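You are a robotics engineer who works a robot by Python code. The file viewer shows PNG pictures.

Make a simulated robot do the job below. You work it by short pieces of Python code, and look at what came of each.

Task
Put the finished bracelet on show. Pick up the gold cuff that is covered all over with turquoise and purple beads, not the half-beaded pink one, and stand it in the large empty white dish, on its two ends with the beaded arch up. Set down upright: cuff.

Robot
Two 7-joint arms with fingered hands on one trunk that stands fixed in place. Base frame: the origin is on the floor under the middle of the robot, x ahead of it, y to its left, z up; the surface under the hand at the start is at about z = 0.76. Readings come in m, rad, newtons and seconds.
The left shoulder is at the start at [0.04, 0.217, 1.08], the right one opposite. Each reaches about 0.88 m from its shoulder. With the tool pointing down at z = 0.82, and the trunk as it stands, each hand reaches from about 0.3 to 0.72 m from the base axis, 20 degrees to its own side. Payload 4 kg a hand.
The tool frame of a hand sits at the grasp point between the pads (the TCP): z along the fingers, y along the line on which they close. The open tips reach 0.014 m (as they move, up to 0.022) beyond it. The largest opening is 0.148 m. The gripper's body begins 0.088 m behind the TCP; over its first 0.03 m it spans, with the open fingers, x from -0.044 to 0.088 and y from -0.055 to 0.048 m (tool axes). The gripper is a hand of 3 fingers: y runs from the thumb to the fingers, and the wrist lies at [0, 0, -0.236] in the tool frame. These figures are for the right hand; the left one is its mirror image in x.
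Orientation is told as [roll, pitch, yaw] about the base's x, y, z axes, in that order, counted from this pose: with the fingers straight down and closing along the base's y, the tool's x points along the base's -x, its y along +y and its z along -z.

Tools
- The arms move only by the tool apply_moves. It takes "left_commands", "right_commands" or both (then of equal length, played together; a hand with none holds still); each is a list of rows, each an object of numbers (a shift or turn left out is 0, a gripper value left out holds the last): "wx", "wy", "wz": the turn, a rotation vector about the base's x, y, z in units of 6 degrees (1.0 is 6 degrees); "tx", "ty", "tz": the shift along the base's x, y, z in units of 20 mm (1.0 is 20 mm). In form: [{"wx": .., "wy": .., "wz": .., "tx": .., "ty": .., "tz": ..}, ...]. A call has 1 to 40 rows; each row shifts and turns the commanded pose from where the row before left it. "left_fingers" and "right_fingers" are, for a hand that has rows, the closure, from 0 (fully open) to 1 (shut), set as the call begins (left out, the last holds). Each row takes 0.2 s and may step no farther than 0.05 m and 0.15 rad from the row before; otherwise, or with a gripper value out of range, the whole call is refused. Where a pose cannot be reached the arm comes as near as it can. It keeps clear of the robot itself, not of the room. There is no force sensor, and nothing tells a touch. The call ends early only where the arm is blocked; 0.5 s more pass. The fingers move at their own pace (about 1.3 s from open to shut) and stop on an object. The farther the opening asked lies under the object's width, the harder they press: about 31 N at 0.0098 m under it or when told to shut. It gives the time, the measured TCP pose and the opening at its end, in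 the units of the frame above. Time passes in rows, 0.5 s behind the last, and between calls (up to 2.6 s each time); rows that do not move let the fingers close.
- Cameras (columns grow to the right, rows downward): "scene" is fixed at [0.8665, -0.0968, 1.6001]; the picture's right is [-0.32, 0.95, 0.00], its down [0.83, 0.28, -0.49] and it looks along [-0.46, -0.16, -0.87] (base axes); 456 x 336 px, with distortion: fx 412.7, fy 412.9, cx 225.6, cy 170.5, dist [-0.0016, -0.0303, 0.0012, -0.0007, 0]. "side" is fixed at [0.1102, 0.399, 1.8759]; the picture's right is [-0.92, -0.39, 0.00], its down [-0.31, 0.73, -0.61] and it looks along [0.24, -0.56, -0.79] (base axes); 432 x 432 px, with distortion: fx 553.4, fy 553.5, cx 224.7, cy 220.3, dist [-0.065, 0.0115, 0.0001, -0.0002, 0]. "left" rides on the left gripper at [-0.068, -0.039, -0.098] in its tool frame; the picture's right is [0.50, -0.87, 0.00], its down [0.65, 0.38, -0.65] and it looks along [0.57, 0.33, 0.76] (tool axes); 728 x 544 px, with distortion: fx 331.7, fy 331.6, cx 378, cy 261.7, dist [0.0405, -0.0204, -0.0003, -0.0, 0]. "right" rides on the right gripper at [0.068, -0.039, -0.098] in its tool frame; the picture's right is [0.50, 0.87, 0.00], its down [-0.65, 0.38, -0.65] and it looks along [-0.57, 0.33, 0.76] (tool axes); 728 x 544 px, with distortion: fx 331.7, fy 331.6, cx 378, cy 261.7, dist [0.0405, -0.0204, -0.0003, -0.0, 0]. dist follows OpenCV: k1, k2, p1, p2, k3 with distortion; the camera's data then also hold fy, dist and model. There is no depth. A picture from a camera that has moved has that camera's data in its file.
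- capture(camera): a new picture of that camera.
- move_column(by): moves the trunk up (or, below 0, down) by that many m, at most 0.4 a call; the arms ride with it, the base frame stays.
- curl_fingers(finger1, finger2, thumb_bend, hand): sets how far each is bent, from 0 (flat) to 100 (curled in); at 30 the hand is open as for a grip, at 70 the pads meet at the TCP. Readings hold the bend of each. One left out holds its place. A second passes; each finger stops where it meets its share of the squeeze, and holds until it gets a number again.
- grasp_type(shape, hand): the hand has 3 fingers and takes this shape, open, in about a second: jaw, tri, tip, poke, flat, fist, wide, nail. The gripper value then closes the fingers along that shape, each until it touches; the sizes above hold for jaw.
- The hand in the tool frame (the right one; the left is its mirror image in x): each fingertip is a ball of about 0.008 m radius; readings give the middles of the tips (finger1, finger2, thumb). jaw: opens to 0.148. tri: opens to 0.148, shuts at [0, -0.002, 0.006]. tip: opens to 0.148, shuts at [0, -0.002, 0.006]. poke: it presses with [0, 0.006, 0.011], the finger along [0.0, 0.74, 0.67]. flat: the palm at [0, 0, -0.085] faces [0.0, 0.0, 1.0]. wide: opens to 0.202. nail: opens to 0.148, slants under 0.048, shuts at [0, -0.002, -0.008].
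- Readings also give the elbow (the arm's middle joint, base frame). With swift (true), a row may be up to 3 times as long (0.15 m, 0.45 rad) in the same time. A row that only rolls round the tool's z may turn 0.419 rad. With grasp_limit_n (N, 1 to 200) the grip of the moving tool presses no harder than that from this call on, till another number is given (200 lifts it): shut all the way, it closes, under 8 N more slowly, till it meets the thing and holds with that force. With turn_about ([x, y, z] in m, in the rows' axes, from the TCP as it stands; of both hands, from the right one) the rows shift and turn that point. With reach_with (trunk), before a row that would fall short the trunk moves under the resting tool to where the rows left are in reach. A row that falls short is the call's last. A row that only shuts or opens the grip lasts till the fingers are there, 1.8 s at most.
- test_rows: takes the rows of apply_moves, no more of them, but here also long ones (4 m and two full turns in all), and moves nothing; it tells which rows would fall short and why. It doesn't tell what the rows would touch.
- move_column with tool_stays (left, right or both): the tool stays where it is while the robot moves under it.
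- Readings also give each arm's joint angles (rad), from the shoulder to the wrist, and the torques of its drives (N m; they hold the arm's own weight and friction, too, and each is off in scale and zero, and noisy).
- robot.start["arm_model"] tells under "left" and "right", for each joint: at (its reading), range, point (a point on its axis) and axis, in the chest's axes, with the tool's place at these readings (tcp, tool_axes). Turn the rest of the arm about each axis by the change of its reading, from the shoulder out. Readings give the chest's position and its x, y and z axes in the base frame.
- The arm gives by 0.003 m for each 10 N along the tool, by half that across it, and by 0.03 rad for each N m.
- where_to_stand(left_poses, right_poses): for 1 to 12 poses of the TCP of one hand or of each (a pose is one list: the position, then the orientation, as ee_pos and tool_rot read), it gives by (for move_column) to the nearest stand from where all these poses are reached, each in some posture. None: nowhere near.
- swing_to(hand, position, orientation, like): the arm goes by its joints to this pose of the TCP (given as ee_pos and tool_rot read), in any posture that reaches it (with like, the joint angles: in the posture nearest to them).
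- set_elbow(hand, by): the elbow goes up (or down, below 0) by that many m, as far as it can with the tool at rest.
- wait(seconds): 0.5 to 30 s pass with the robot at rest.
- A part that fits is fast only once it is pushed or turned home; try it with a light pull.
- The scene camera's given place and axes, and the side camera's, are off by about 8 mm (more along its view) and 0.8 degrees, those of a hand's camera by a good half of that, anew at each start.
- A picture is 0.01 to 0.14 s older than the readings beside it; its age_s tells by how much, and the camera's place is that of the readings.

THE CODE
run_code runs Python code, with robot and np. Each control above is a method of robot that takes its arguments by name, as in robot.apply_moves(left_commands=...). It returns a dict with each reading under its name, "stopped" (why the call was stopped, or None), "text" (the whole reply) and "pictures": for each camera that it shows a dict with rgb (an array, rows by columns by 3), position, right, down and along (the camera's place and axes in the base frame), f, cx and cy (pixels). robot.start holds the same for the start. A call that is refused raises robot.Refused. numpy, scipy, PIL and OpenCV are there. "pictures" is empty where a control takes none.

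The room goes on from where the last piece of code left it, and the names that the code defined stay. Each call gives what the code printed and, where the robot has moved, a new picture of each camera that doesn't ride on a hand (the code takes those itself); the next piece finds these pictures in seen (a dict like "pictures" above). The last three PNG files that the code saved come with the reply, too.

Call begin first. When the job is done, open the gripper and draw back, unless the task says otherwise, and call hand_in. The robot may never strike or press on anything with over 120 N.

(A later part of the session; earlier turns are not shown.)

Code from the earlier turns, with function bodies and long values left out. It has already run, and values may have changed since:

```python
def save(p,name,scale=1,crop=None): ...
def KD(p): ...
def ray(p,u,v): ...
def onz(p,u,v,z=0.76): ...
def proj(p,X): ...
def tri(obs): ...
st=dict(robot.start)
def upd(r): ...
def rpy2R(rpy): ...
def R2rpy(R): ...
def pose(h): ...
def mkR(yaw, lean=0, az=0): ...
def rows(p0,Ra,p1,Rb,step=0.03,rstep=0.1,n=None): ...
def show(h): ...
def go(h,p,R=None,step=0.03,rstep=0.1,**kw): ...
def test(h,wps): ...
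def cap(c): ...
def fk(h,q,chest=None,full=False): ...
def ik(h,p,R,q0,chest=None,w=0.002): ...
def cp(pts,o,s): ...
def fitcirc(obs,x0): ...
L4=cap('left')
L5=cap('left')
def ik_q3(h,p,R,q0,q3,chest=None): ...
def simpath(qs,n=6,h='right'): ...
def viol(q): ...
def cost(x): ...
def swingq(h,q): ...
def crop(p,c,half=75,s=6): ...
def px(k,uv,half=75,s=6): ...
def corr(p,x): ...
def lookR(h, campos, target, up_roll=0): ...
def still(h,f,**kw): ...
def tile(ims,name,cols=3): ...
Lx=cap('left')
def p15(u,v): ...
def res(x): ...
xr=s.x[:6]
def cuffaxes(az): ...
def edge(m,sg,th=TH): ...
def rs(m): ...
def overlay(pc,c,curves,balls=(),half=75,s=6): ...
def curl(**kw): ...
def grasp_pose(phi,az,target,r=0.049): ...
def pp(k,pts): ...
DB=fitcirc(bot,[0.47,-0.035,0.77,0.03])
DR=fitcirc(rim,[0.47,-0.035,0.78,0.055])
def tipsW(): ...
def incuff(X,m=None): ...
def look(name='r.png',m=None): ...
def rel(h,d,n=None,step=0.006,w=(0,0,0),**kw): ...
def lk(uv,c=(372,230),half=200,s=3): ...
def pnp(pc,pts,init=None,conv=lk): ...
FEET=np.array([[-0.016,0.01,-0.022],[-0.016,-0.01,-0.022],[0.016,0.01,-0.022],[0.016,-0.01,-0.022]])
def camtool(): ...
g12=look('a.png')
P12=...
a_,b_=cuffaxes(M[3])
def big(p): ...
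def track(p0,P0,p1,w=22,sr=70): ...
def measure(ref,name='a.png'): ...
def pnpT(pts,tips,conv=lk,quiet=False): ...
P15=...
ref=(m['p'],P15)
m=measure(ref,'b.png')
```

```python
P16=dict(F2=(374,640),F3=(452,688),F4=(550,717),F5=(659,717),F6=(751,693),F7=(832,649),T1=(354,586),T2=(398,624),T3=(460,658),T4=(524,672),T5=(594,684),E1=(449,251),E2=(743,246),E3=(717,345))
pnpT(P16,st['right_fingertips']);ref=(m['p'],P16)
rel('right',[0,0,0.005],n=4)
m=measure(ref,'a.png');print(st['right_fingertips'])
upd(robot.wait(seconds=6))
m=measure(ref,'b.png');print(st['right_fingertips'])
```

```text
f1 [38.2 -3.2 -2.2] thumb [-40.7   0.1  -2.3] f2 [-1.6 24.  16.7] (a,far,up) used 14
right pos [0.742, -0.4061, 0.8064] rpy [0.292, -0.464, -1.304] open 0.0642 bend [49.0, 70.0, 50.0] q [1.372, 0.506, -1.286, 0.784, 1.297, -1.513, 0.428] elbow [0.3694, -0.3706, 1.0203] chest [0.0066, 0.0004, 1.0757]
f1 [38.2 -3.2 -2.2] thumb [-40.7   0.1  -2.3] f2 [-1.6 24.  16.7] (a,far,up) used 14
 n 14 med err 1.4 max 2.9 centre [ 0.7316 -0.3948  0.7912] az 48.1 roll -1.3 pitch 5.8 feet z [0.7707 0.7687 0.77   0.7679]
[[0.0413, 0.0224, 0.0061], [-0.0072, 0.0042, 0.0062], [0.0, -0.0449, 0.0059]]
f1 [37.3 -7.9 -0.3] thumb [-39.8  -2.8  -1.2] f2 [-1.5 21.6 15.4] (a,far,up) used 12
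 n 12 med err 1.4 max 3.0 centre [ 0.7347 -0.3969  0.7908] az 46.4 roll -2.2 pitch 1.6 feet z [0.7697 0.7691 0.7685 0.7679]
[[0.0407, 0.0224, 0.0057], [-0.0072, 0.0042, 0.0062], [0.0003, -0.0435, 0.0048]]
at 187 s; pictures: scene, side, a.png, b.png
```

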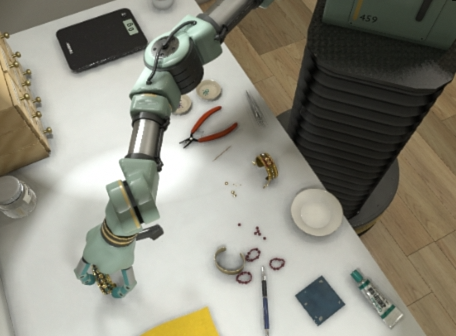

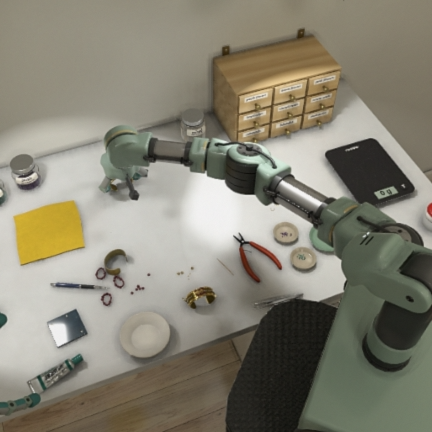

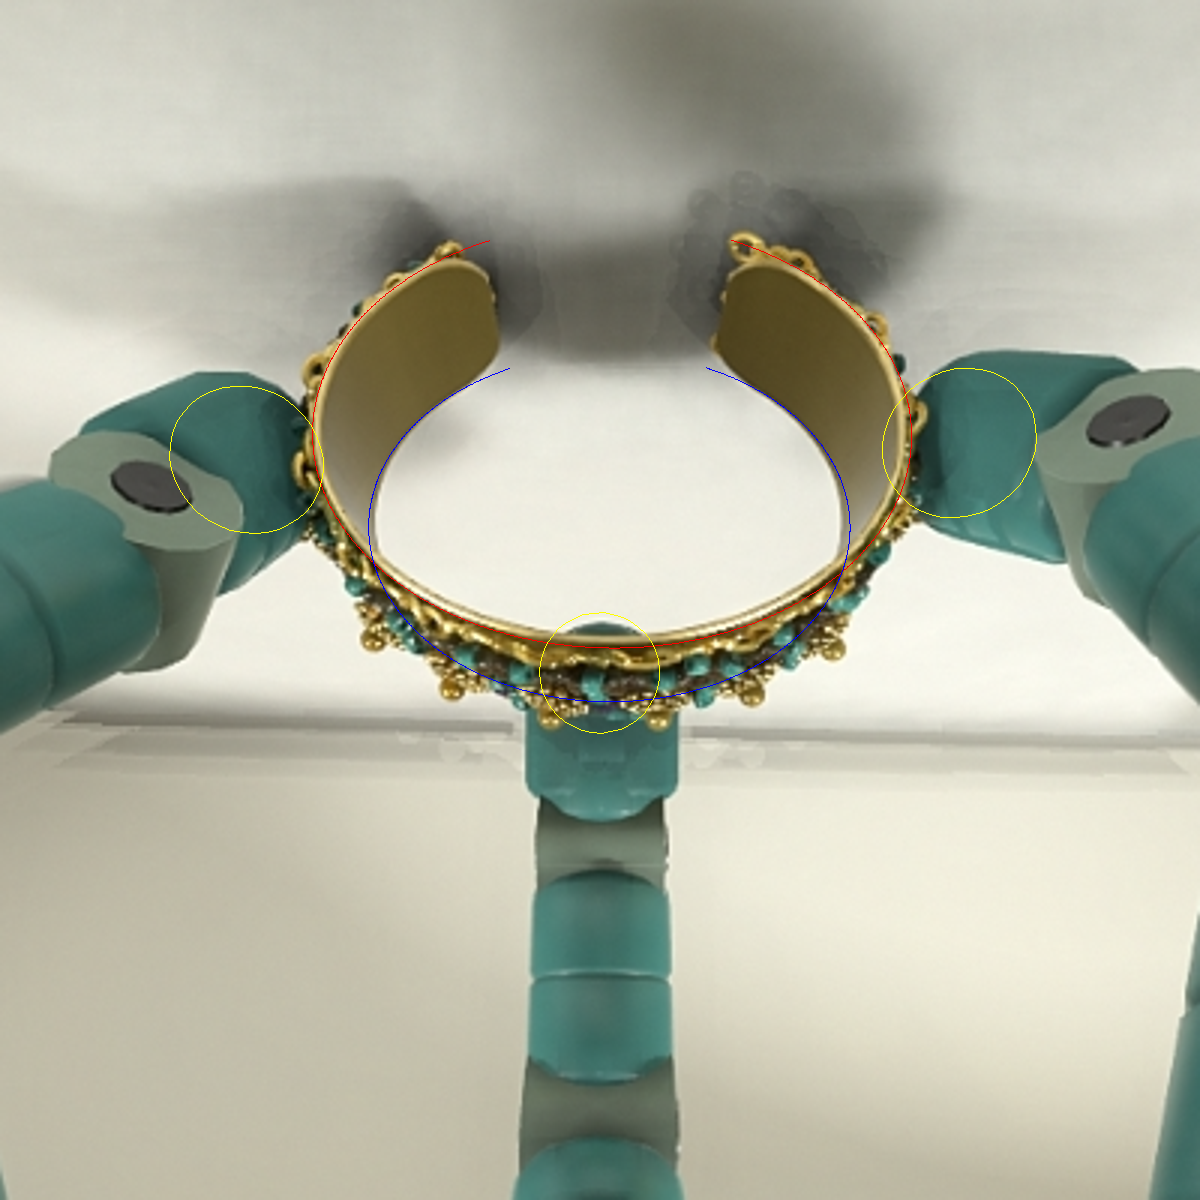

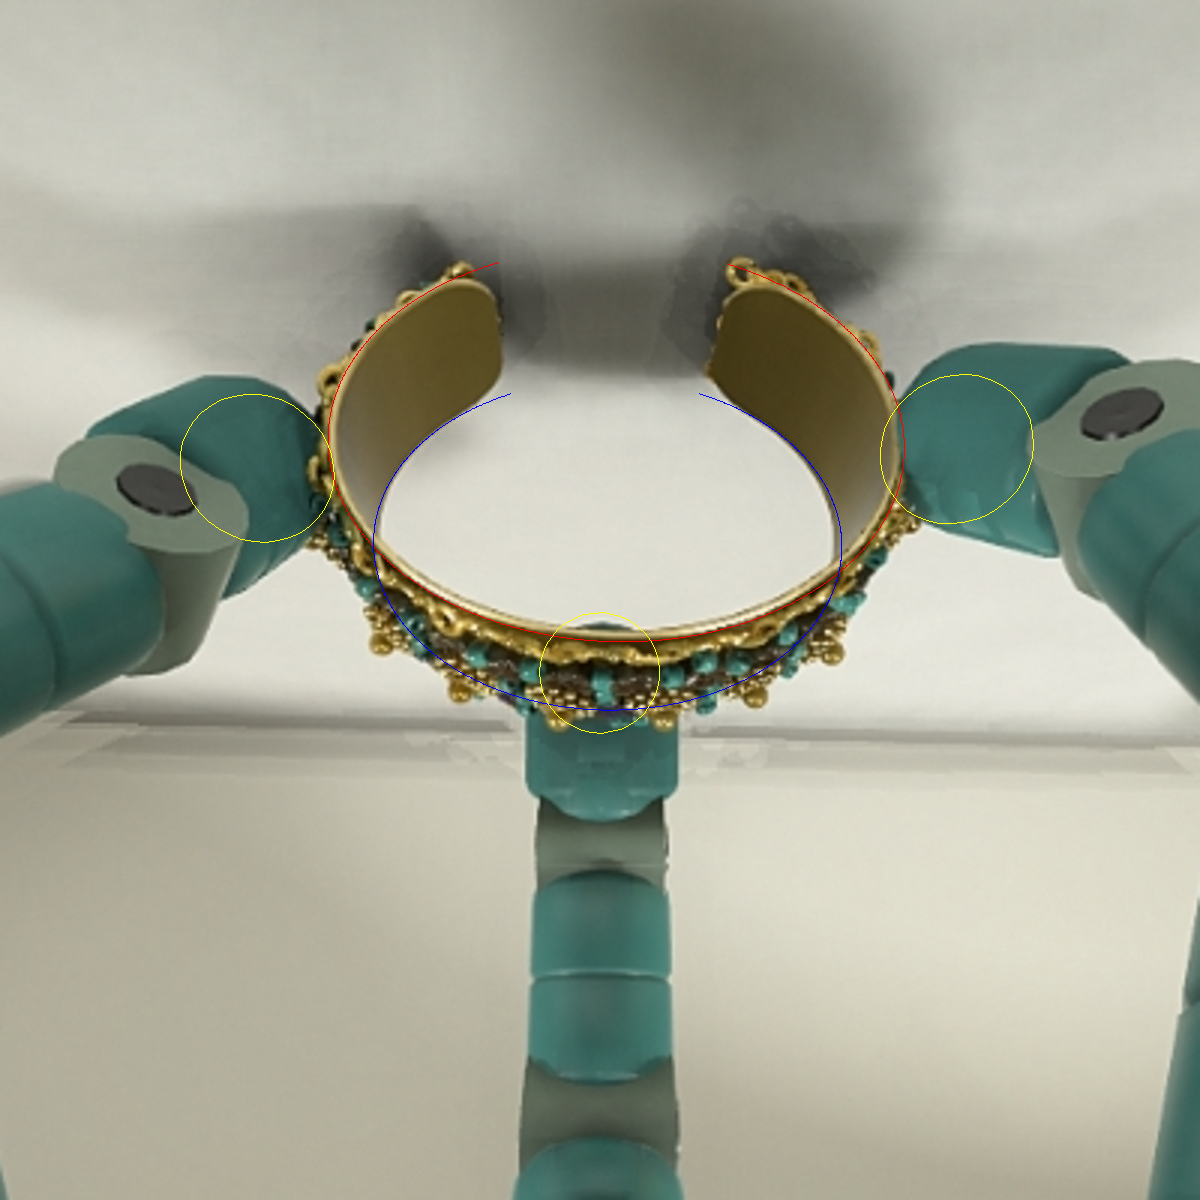

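```python
P17=dict(F2=(382,644),F3=(460,690),F4=(558,720),F5=(664,719),F6=(754,697),F7=(831,655),T1=(363,588),T2=(412,622),T3=(477,656),T4=(529,671),T5=(602,685),E1=(460,271),E2=(741,272),E3=(712,369))
ref=(m['p'],P17);pnpT(P17,st['right_fingertips'])
for i in range(4):
    upd(robot.wait(seconds=2))
    m=measure(ref,'b.png');print(st['right_fingertips'],st['right_bend'],np.mean([np.subtract(m['P'][k],P17[k]) for k in m['P']],axis=0))
```

```text
f1 [37.3 -7.5 -0.9] thumb [-39.9  -2.5  -1.2] f2 [-1.5 21.8 15.2] (a,far,up) used 14
f1 [37.3 -7.5 -0.9] thumb [-39.9  -2.5  -1.2] f2 [-1.5 21.8 15.2] (a,far,up) used 14
 n 14 med err 1.0 max 3.1 centre [ 0.7345 -0.3967  0.791 ] az 46.5 roll -1.7 pitch 1.8 feet z [0.7699 0.7692 0.7689 0.7682]
[[0.0407, 0.0224, 0.0057], [-0.0072, 0.0042, 0.0062], [0.0003, -0.0435, 0.0048]] [49.0, 70.0, 50.0] [0. 0.]
f1 [37.3 -7.5 -0.9] thumb [-39.9  -2.5  -1.2] f2 [-1.5 21.8 15.2] (a,far,up) used 14
 n 14 med err 1.0 max 3.1 centre [ 0.7345 -0.3967  0.791 ] az 46.5 roll -1.7 pitch 1.8 feet z [0.7699 0.7692 0.7689 0.7682]
[[0.0407, 0.0224, 0.0057], [-0.0072, 0.0042, 0.0062], [0.0003, -0.0435, 0.0048]] [49.0, 70.0, 50.0] [0. 0.]
f1 [37.3 -7.5 -0.9] thumb [-39.9  -2.5  -1.2] f2 [-1.5 21.8 15.2] (a,far,up) used 14
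 n 14 med err 1.0 max 3.1 centre [ 0.7345 -0.3967  0.791 ] az 46.5 roll -1.7 pitch 1.8 feet z [0.7699 0.7692 0.7689 0.7682]
[[0.0407, 0.0224, 0.0057], [-0.0072, 0.0042, 0.0062], [0.0003, -0.0435, 0.0048]] [49.0, 70.0, 50.0] [0. 0.]
f1 [37.3 -7.5 -0.9] thumb [-39.9  -2.5  -1.2] f2 [-1.5 21.8 15.2] (a,far,up) used 14
 n 14 med err 1.0 max 3.1 centre [ 0.7345 -0.3967  0.791 ] az 46.5 roll -1.7 pitch 1.8 feet z [0.7699 0.7692 0.7689 0.7682]
[[0.0407, 0.0224, 0.0057], [-0.0072, 0.0042, 0.0062], [0.0003, -0.0435, 0.0048]] [49.0, 70.0, 50.0] [0. 0.]
at 195 s; pictures: scene, side, b.png
```

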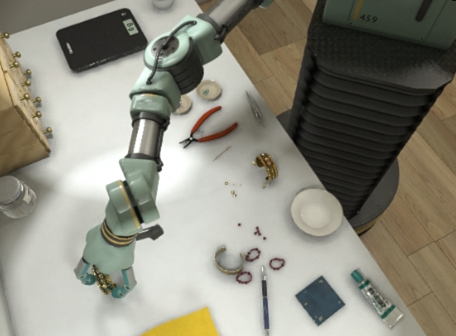

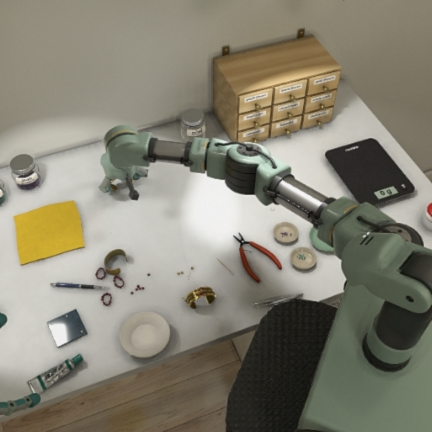

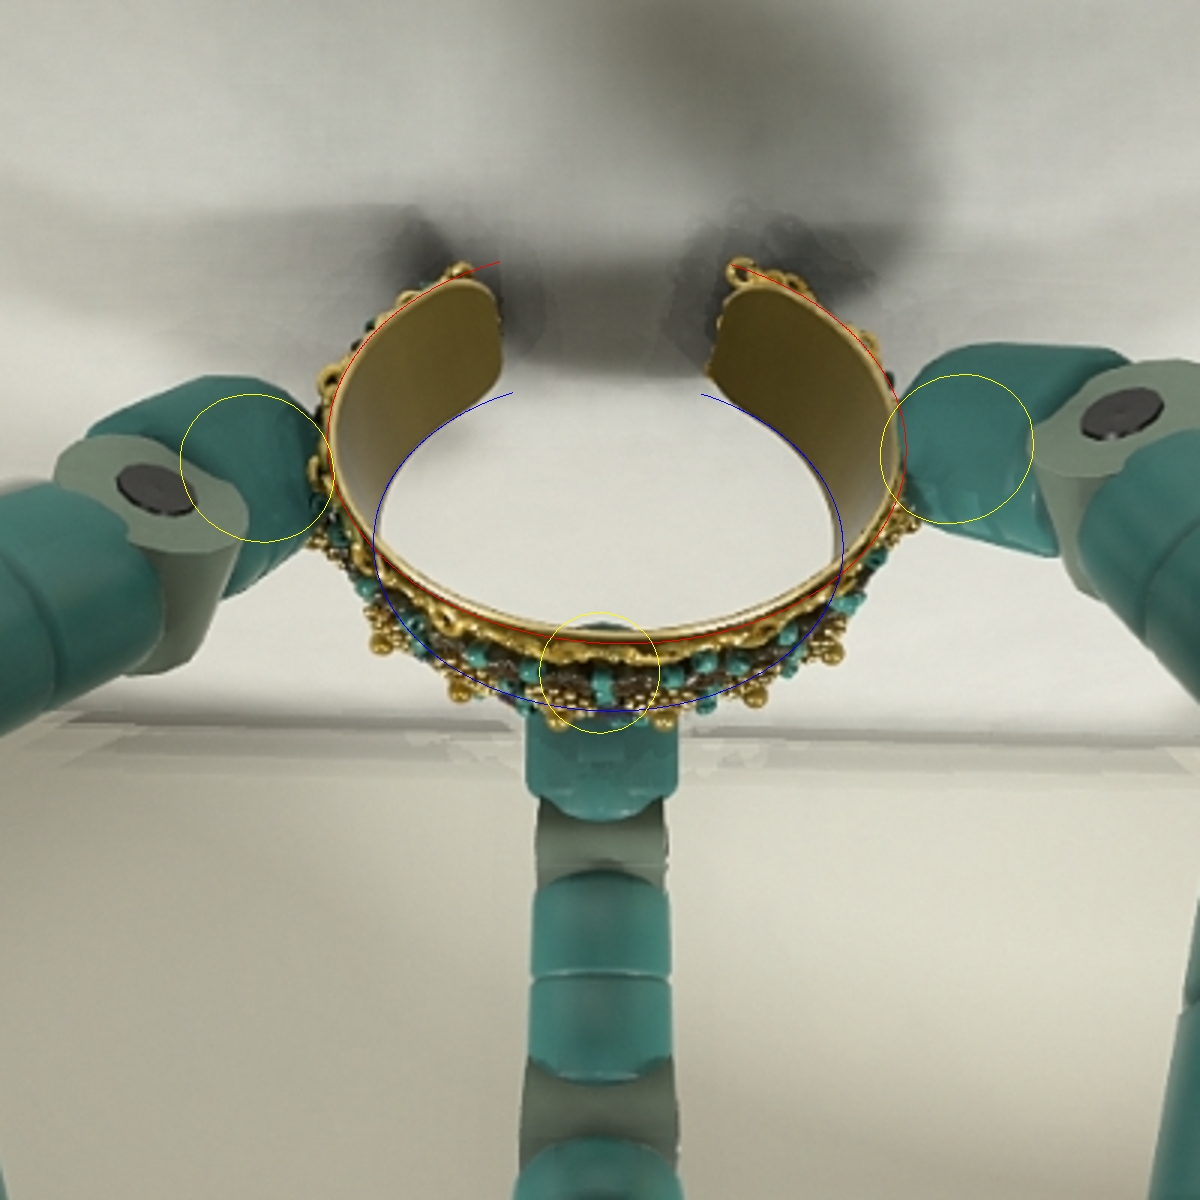

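```python
def slip():
    global m
    m=measure(ref,'b.png');print(st['right_fingertips'],st['right_bend'],'image shift',np.median([np.subtract(m['P'][k],ref[1][k]) for k in m['P']],axis=0))
def smooth(h,d,w=(0,0,0),n=15,**kw):
    s=np.diff((1-np.cos(np.linspace(0,np.pi,n+1)))/2);d=np.array(d,float);w=np.array(w,float)
    rs=[dict(tx=float(d[0]*k/.02),ty=float(d[1]*k/.02),tz=float(d[2]*k/.02),wx=float(w[0]*k/6),wy=float(w[1]*k/6),wz=float(w[2]*k/6)) for k in s]
    r=upd(robot.apply_moves(**{h+'_commands':rs},**kw));show(h);return r
smooth('right',[-0.005,0.003,0.008],n=5);slip()
smooth('right',[-0.14,0.10,0.0],(0,0,18),n=16);slip()
```

```text
right pos [0.7383, -0.4038, 0.8148] rpy [0.295, -0.464, -1.307] open 0.0626 bend [49.0, 70.0, 50.0] q [1.377, 0.529, -1.283, 0.846, 1.311, -1.559, 0.471] elbow [0.3648, -0.3768, 1.0256] chest [0.0066, 0.0004, 1.0757]
f1 [37.4 -8.9 -0.5] thumb [-39.7  -3.3  -1.5] f2 [-1.2 21.6 13.8] (a,far,up) used 11
 n 12 med err 0.5 max 24.3 centre [ 0.7314 -0.3952  0.7994] az 45.9 roll -1.9 pitch -1.3 feet z [0.7778 0.7782 0.7767 0.7771]
[[0.0407, 0.0224, 0.0057], [-0.0072, 0.0042, 0.0062], [0.0003, -0.0435, 0.0048]] [49.0, 70.0, 50.0] image shift [0. 0.]
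right pos [0.5974, -0.304, 0.8164] rpy [0.292, -0.459, -0.995] open 0.0626 bend [49.0, 70.0, 50.0] q [1.297, 0.836, -1.36, 1.824, 1.436, -1.82, 0.895] elbow [0.2968, -0.4686, 1.0106] chest [0.0048, 0.0002, 1.0781]
f1 [37.4 -8.8 -0.5] thumb [-39.8  -3.4  -1.4] f2 [-1.4 21.6 13.9] (a,far,up) used 11
 n 12 med err 0.5 max 22.7 centre [ 0.5881 -0.2978  0.8011] az 63.9 roll -1.8 pitch -0.9 feet z [0.7795 0.7798 0.7784 0.7788]
[[0.0407, 0.0224, 0.0057], [-0.0072, 0.0042, 0.0062], [0.0003, -0.0435, 0.0048]] [49.0, 70.0, 50.0] image shift [0. 0.]
at 201 s; pictures: scene, side, b.png
```

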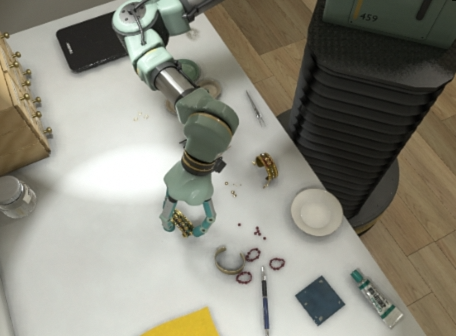

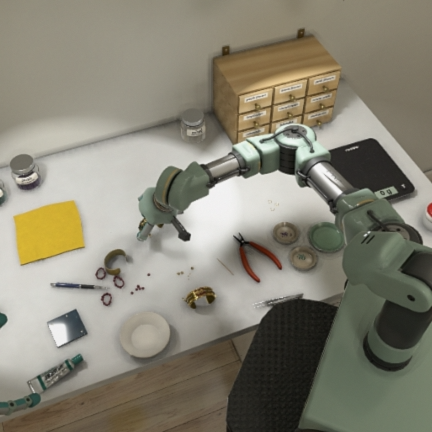

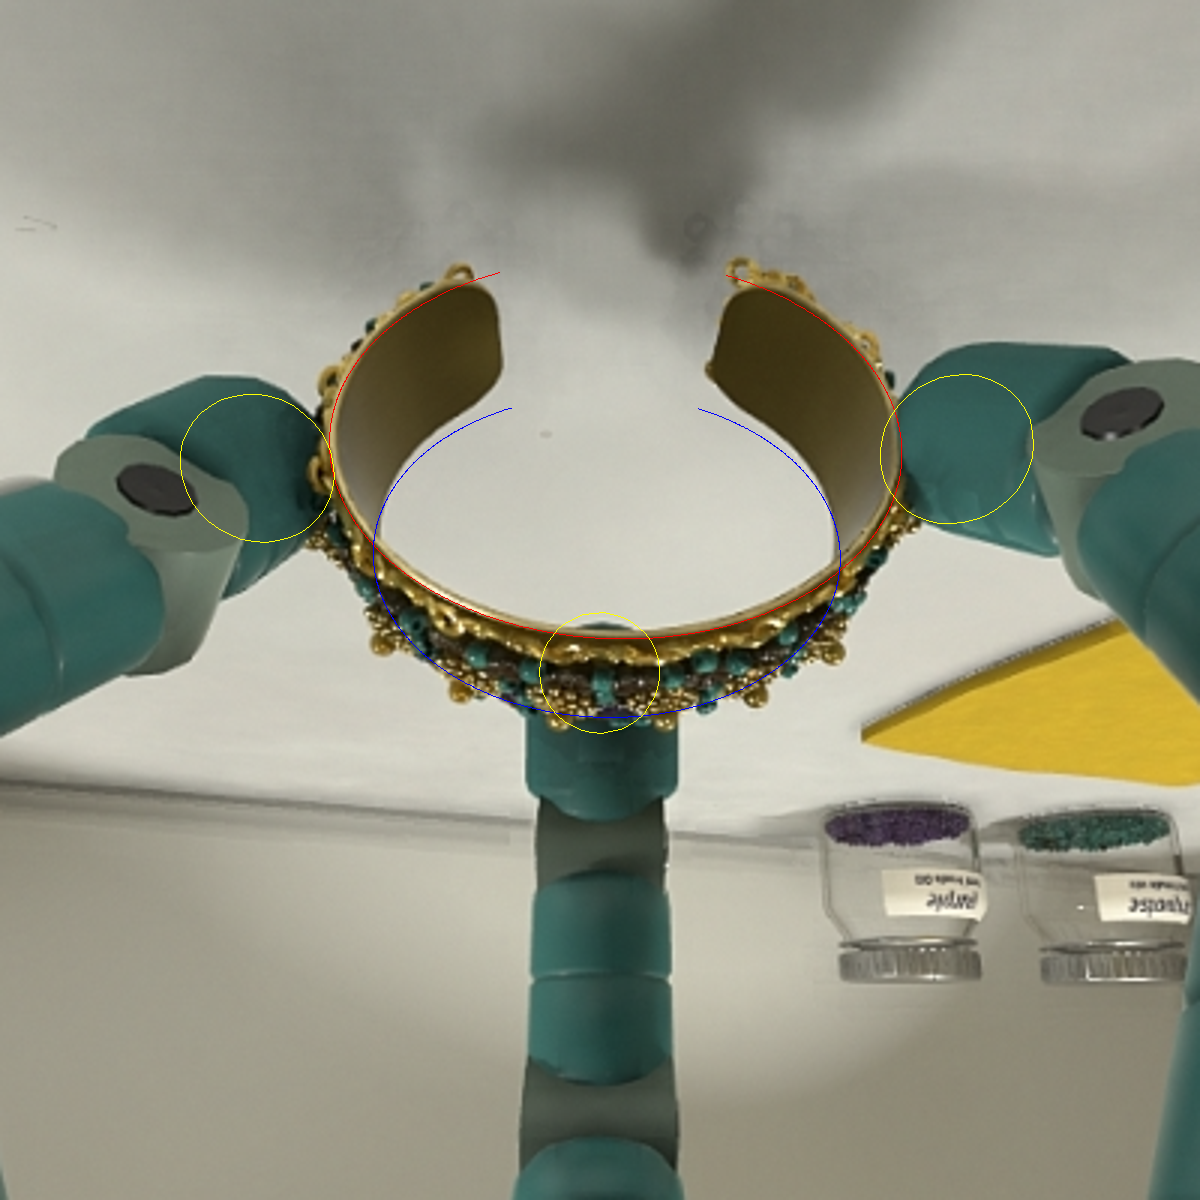

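```python
cT,AT=pnpT(P17,st['right_fingertips'])
def cuffW():
    p,R=pose('right');c,A=p+R@cT,R@AT
    print('cuff',c,'az %.1f roll %.1f pitch %.1f'%(np.degrees(np.arctan2(A[1,0],A[0,0])),np.degrees(np.arcsin(A[2,0])),np.degrees(np.arcsin(A[2,1]))),'feet',(c+FEET@A.T)[:,2]);return c,A
smooth('right',[-0.015,0.02,0.03],(0,0,3),n=7)
c,A=cuffW();p,R=pose('right')
DC=np.array([0.4697,-0.0346])
w=90-np.degrees(np.arctan2(A[1,0],A[0,0]))
smooth('right',[*(DC-c[:2]),0.0],(0,0,w),n=22,turn_about=[float(x) for x in c-p])
c,A=cuffW();slip()
save(m['p'],'r.png',1.5)
```

```text
f1 [37.3 -7.5 -0.9] thumb [-39.9  -2.5  -1.2] f2 [-1.5 21.8 15.2] (a,far,up) used 14
right pos [0.5831, -0.283, 0.8454] rpy [0.29, -0.459, -0.939] open 0.0626 bend [49.0, 70.0, 50.0] q [1.36, 0.838, -1.365, 1.911, 1.531, -1.897, 0.942] elbow [0.3022, -0.468, 1.0324] chest [0.0048, 0.0003, 1.0781]
cuff [ 0.5726 -0.2769  0.8299] az 67.4 roll -1.7 pitch 2.1 feet [0.8088 0.808  0.8078 0.8071]
right pos [0.4814, -0.0364, 0.8456] rpy [0.292, -0.458, -0.548] open 0.0626 bend [49.0, 70.0, 50.0] q [1.466, 0.37, -1.555, 2.171, 1.655, -2.094, 1.381] elbow [0.3895, -0.3209, 1.0444] chest [0.0038, 0.002, 1.0793]
cuff [ 0.4693 -0.0347  0.8301] az 89.8 roll -1.6 pitch 2.1 feet [0.8089 0.8082 0.8081 0.8073]
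f1 [37.4 -8.2 -0.6] thumb [-39.8  -3.   -1.6] f2 [-1.4 21.8 14.3] (a,far,up) used 10
 n 11 med err 0.5 max 15.2 centre [ 0.4699 -0.0348  0.8303] az 89.6 roll -2.0 pitch 0.2 feet z [0.8089 0.8088 0.8078 0.8077]
[[0.0407, 0.0224, 0.0057], [-0.0072, 0.0042, 0.0062], [0.0003, -0.0435, 0.0048]] [49.0, 70.0, 50.0] image shift [1. 0.]
at 208 s; pictures: scene, side, b.png, r.png
```

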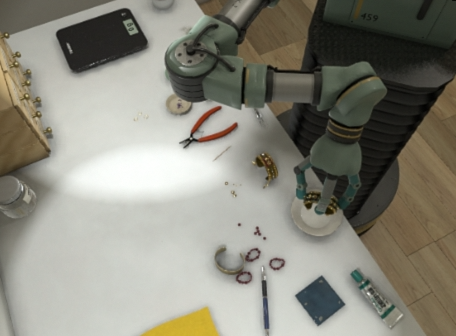

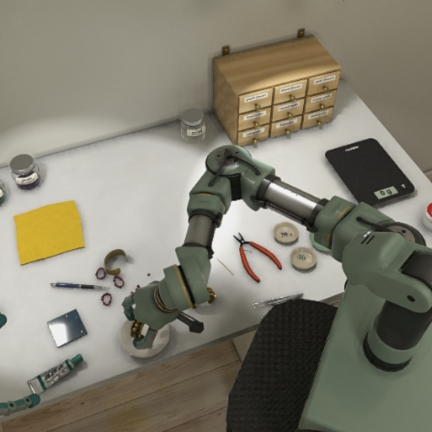

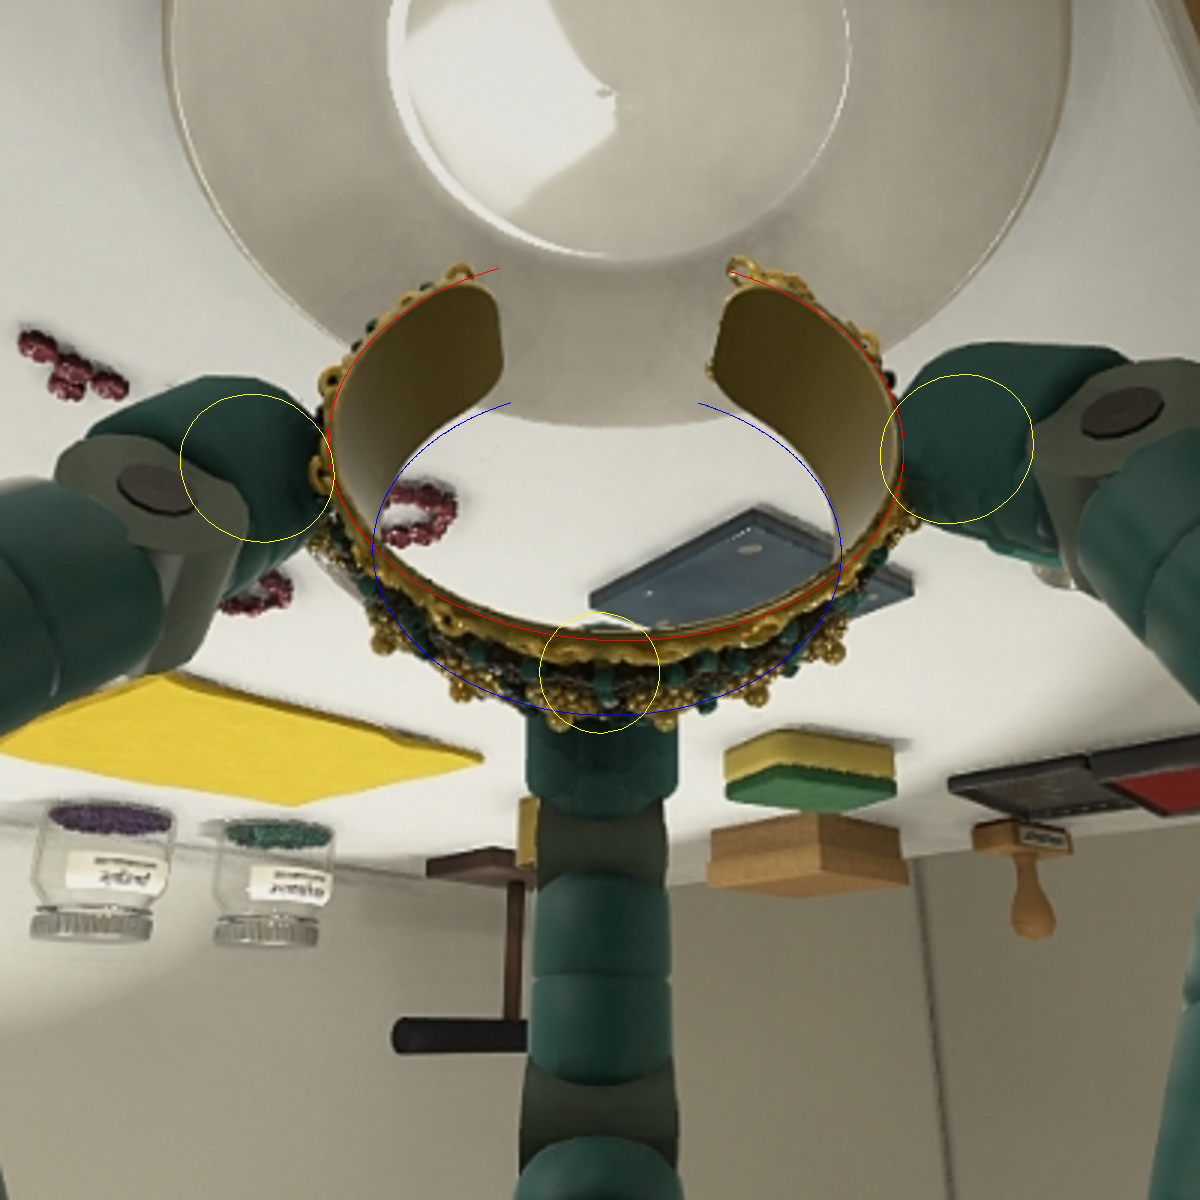

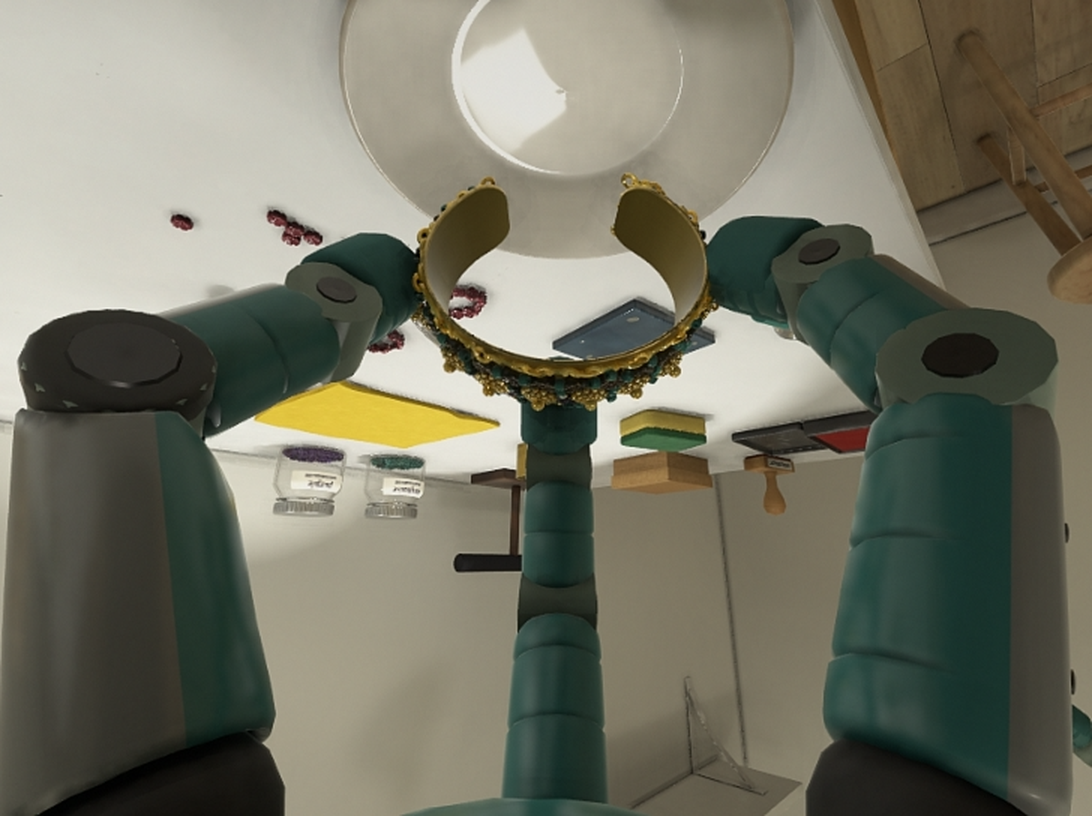

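```python
c,A=cuffW();p,R=pose('right')
smooth('right',[0.003,0.0,-0.029],(1.2,-2.5,0),n=10,turn_about=[float(x) for x in c-p])
c,A=cuffW()
U=np.linspace(0,2*np.pi,100)
def circ(x,r=None,z=None): return np.c_[x[0]+(r or x[3])*np.cos(U),x[1]+(r or x[3])*np.sin(U),np.full(100,z or x[2])]
def dishlook(name='a.png'):
    pc=corr(cap('right'),xr);c,A=cuffW()
    F=c+FEET@A.T;G=F.copy();G[:,2]=DB[0][2]
    im=overlay(pc,(372,230),[(circ(DB[0]),(255,0,0)),(circ(DR[0]),(0,0,255))]+[(np.array([f,g]),(0,255,0)) for f,g in zip(F,G)],half=200,s=3);im.save(name)
    P=track(ref[0],ref[1],pc);print('image shift',np.median([np.subtract(P[k],ref[1][k]) for k in P],axis=0),{k:tuple(np.subtract(P[k],ref[1][k]).tolist()) for k in P if k[0]=='E'},'tips',tipsW().tolist())
    return pc
h1=dishlook()
```

```text
cuff [ 0.4693 -0.0347  0.8301] az 89.8 roll -1.6 pitch 2.1 feet [0.8089 0.8082 0.8081 0.8073]
right pos [0.4837, -0.0371, 0.8186] rpy [0.334, -0.487, -0.569] open 0.0626 bend [49.0, 70.0, 50.0] q [1.375, 0.384, -1.58, 2.185, 1.496, -2.08, 1.374] elbow [0.3827, -0.3257, 1.0097] chest [0.0038, 0.002, 1.0793]
cuff [ 0.4723 -0.0351  0.8026] az 89.7 roll -0.6 pitch -0.4 feet [0.7807 0.7809 0.7804 0.7805]
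cuff [ 0.4723 -0.0351  0.8026] az 89.7 roll -0.6 pitch -0.4 feet [0.7807 0.7809 0.7804 0.7805]
image shift [1.  0.5] {'E1': (0, 0), 'E3': (61, 48)} tips [[0.46503560427697366, 0.0021751117755671595, 0.801283940190939], [0.49405976314588085, -0.03660301621040543, 0.8180098181008115], [0.4695921211122972, -0.07499157913533305, 0.8018495974997405]]
at 210 s; pictures: scene, side, a.png
```

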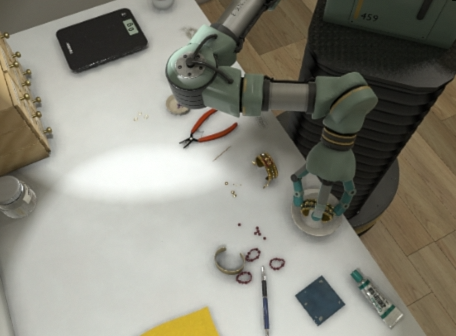

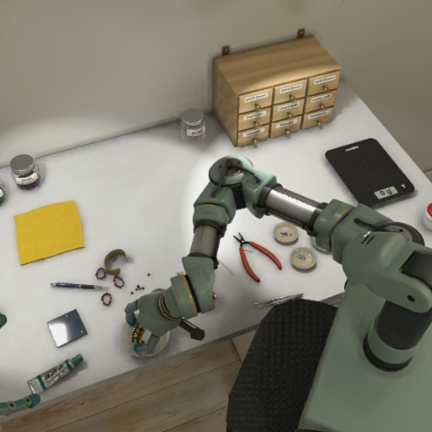

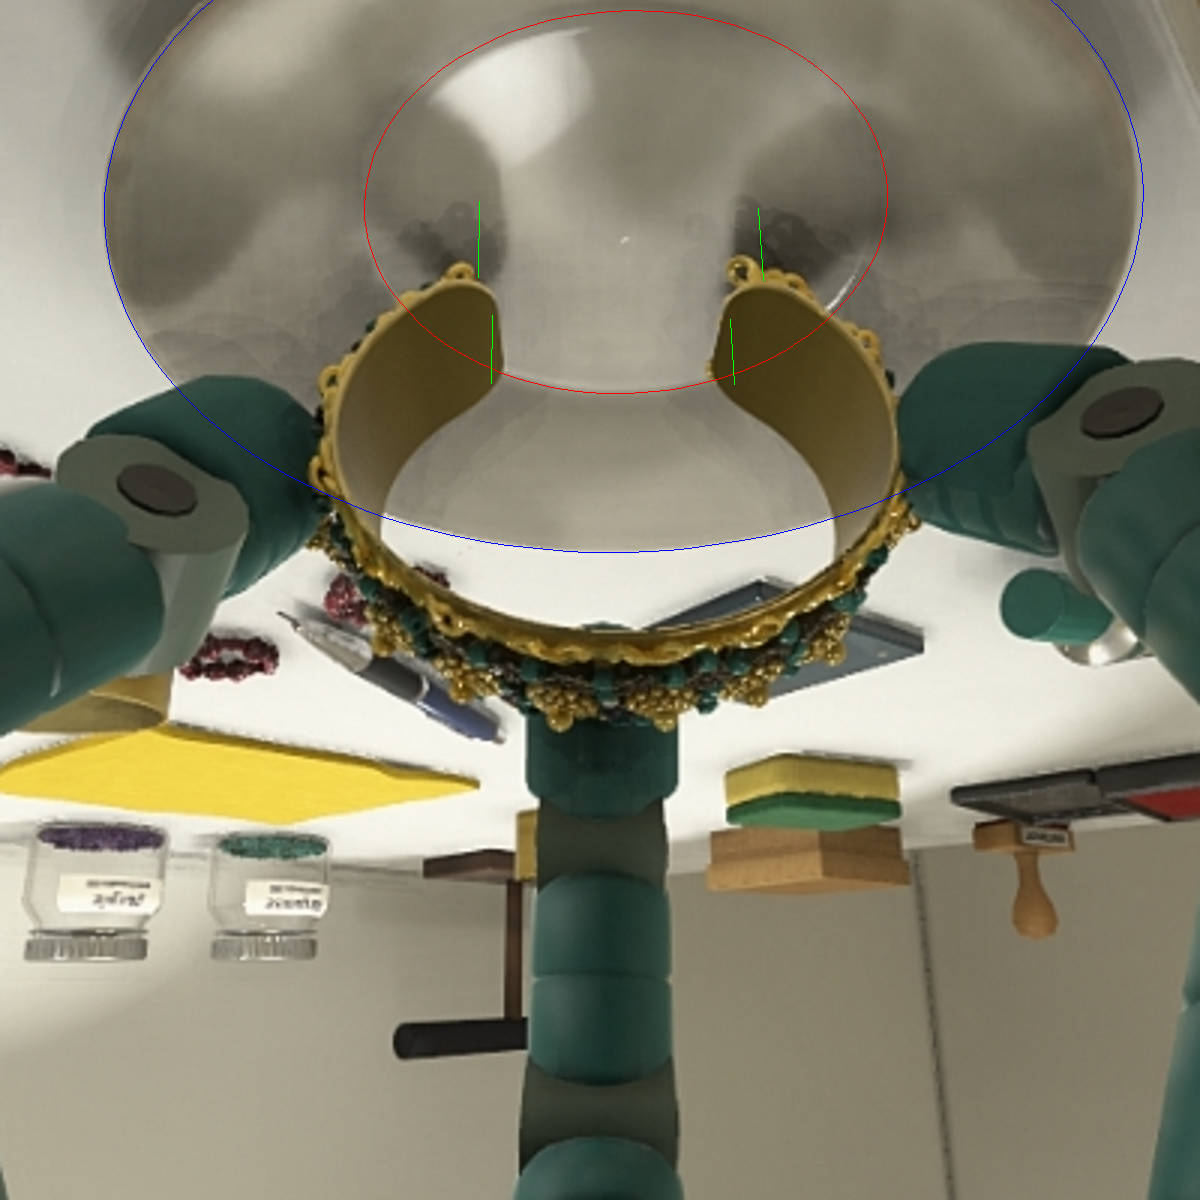

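```python
ref=(h1,P17)
smooth('right',[0,0.001,-0.007],n=6)
h2=dishlook('a.png')
smooth('right',[0,0,-0.002],n=3)
h3=dishlook('b.png')
```

```text
right pos [0.4843, -0.0346, 0.81] rpy [0.337, -0.489, -0.571] open 0.0626 bend [49.0, 70.0, 50.0] q [1.361, 0.379, -1.585, 2.176, 1.475, -2.075, 1.368] elbow [0.3819, -0.3258, 1.007] chest [0.0038, 0.002, 1.0793]
cuff [ 0.473  -0.0326  0.794 ] az 89.6 roll -0.5 pitch -0.6 feet [0.772  0.7722 0.7717 0.7719]
image shift [0. 0.] {'E1': (0, 1), 'E2': (0, 0), 'E3': (0, -1)} tips [[0.465712857398711, 0.004706113525132623, 0.7926711924972105], [0.4946618429918875, -0.034108503731326366, 0.8094426480202311], [0.47022193625861886, -0.07246387560655058, 0.7931620949834823]]
right pos [0.4827, -0.0357, 0.8102] rpy [0.338, -0.487, -0.571] open 0.0626 bend [49.0, 70.0, 50.0] q [1.356, 0.38, -1.585, 2.176, 1.47, -2.073, 1.367] elbow [0.3805, -0.3242, 1.0062] chest [0.0035, 0.0019, 1.0793]
cuff [ 0.4714 -0.0337  0.7942] az 89.6 roll -0.4 pitch -0.5 feet [0.7722 0.7724 0.772  0.7722]
image shift [-2.  4.] {'E1': (0, 5), 'E2': (0, 6), 'E3': (0, 5)} tips [[0.4640735926594766, 0.0036289131362737467, 0.7929653389617223], [0.4930609323890543, -0.03520261845218406, 0.8096310609651834], [0.46861935674409777, -0.07353971535952164, 0.7933100199227354]]
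at 213 s; pictures: scene, side, a.png, b.png
```

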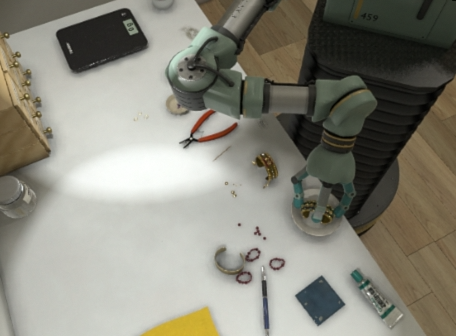

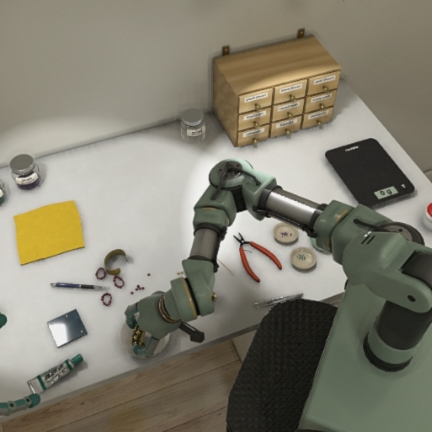

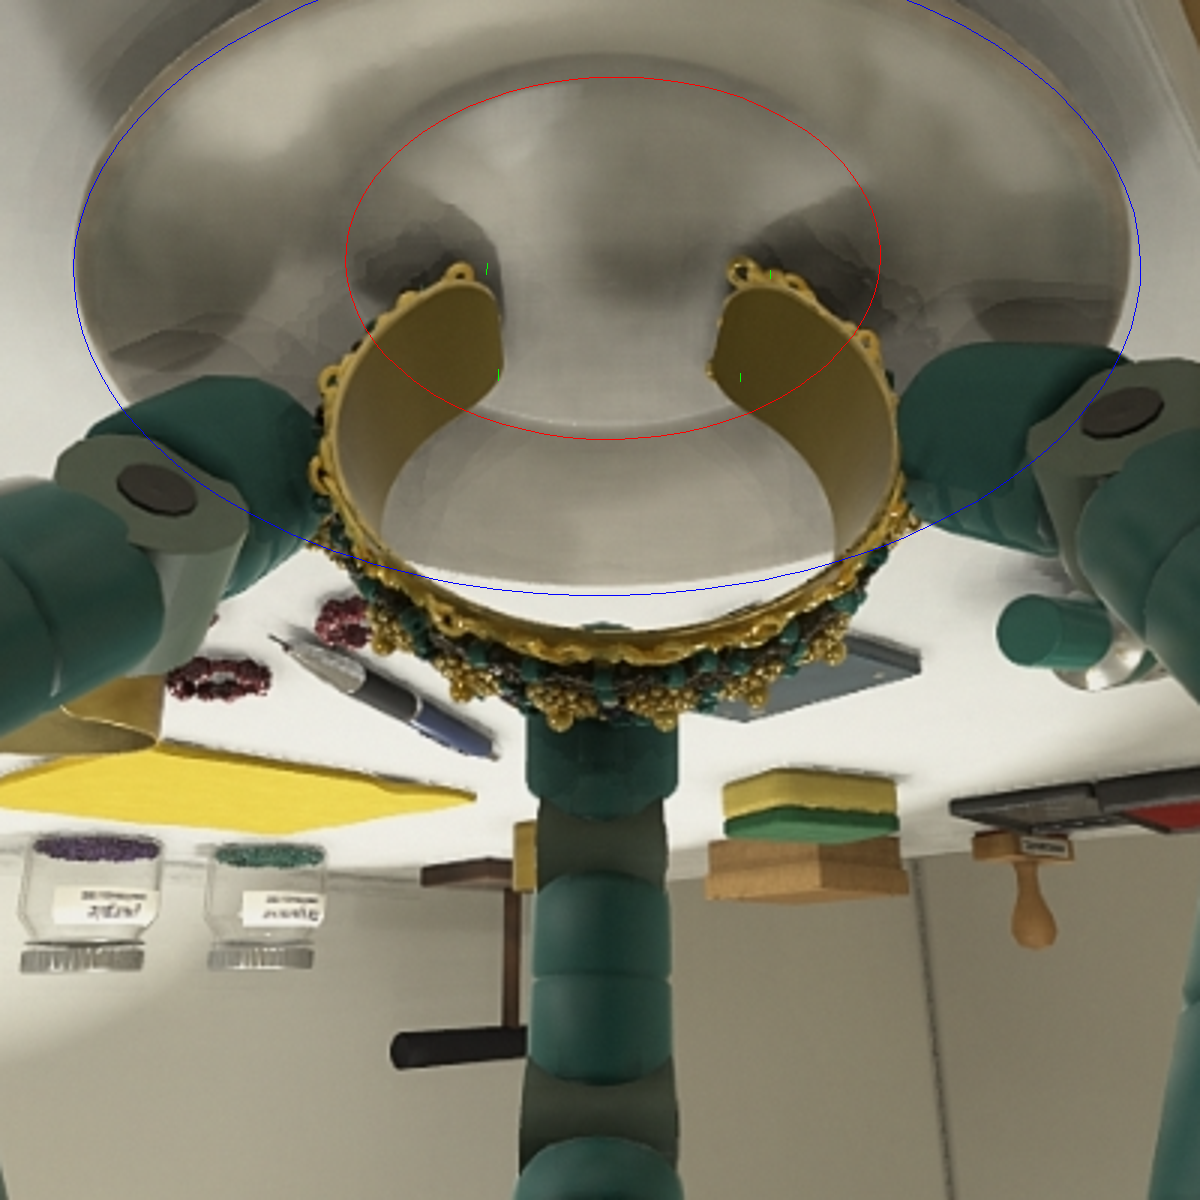

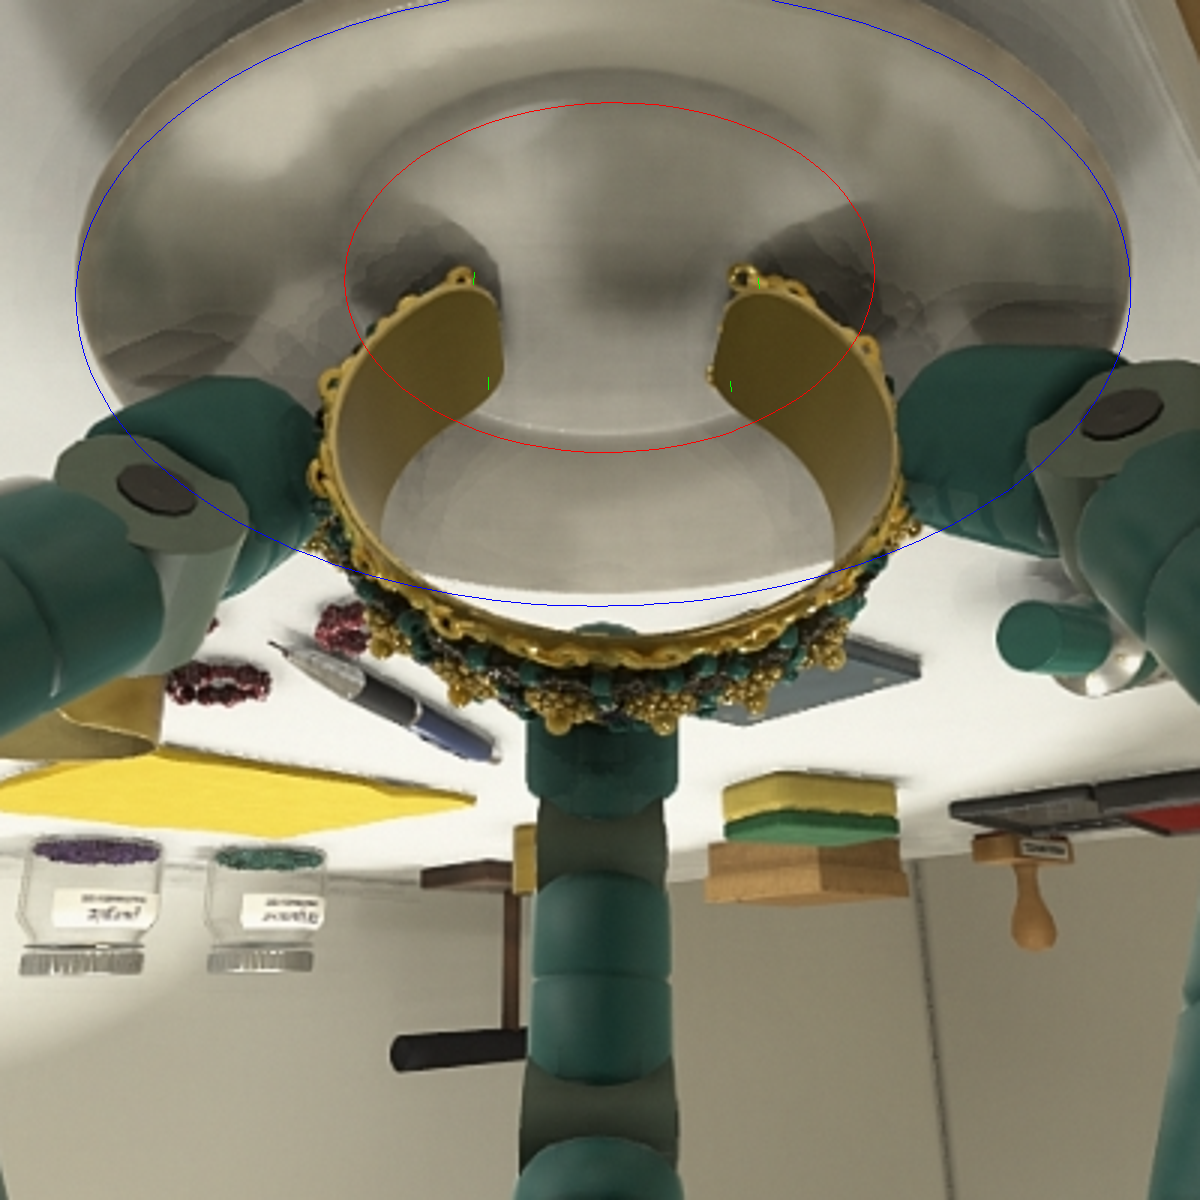

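```python
curl(finger1=47.5,thumb_bend=48,finger2=67)
h4=dishlook('a.png')
rel('right',[0,0,0.003],n=2)
curl(finger1=46,thumb_bend=46,finger2=62)
h5=dishlook('b.png')
```

```text
bend [47.0, 67.0, 47.0] tips [[0.0438, 0.0236, 0.0061], [-0.0119, 0.0076, 0.0063], [0.0, -0.0491, 0.0051]] open 0.0706
cuff [ 0.4725 -0.0337  0.792 ] az 89.6 roll -0.5 pitch -0.5 feet [0.7701 0.7702 0.7698 0.7699]
image shift [ 2. 16.] {'E1': (5, 16), 'E2': (6, 16), 'E3': (6, 13)} tips [[0.46355474765909704, 0.006174486511589368, 0.7893113099163189], [0.49900217553214726, -0.034464772498681566, 0.8105353642952781], [0.46795441218156814, -0.0785920476917129, 0.7893986669429262]]
right pos [0.4836, -0.036, 0.8116] rpy [0.337, -0.489, -0.571] open 0.071 bend [47.0, 67.0, 48.0] q [1.361, 0.38, -1.585, 2.176, 1.477, -2.075, 1.368] elbow [0.3856, -0.3258, 1.0062] chest [0.0038, 0.002, 1.0793]
bend [46.0, 62.0, 45.0] tips [[0.0449, 0.0259, 0.006], [-0.0203, 0.0119, 0.0062], [-0.0002, -0.0537, 0.0062]] open 0.0764
cuff [ 0.4729 -0.0341  0.797 ] az 89.6 roll -0.5 pitch -0.6 feet [0.775  0.7752 0.7747 0.7749]
image shift [-18.5 -14. ] {'E1': (-14, -15), 'E2': (-13, -12), 'E3': (-12, -11)} tips [[0.46398665472973327, 0.008294589727188655, 0.7944699952525752], [0.5072132409506728, -0.03509845604755031, 0.8208439563141051], [0.4673959333807581, -0.08310383650979059, 0.7922531279847549]]
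at 217 s; pictures: scene, side, a.png, b.png
```

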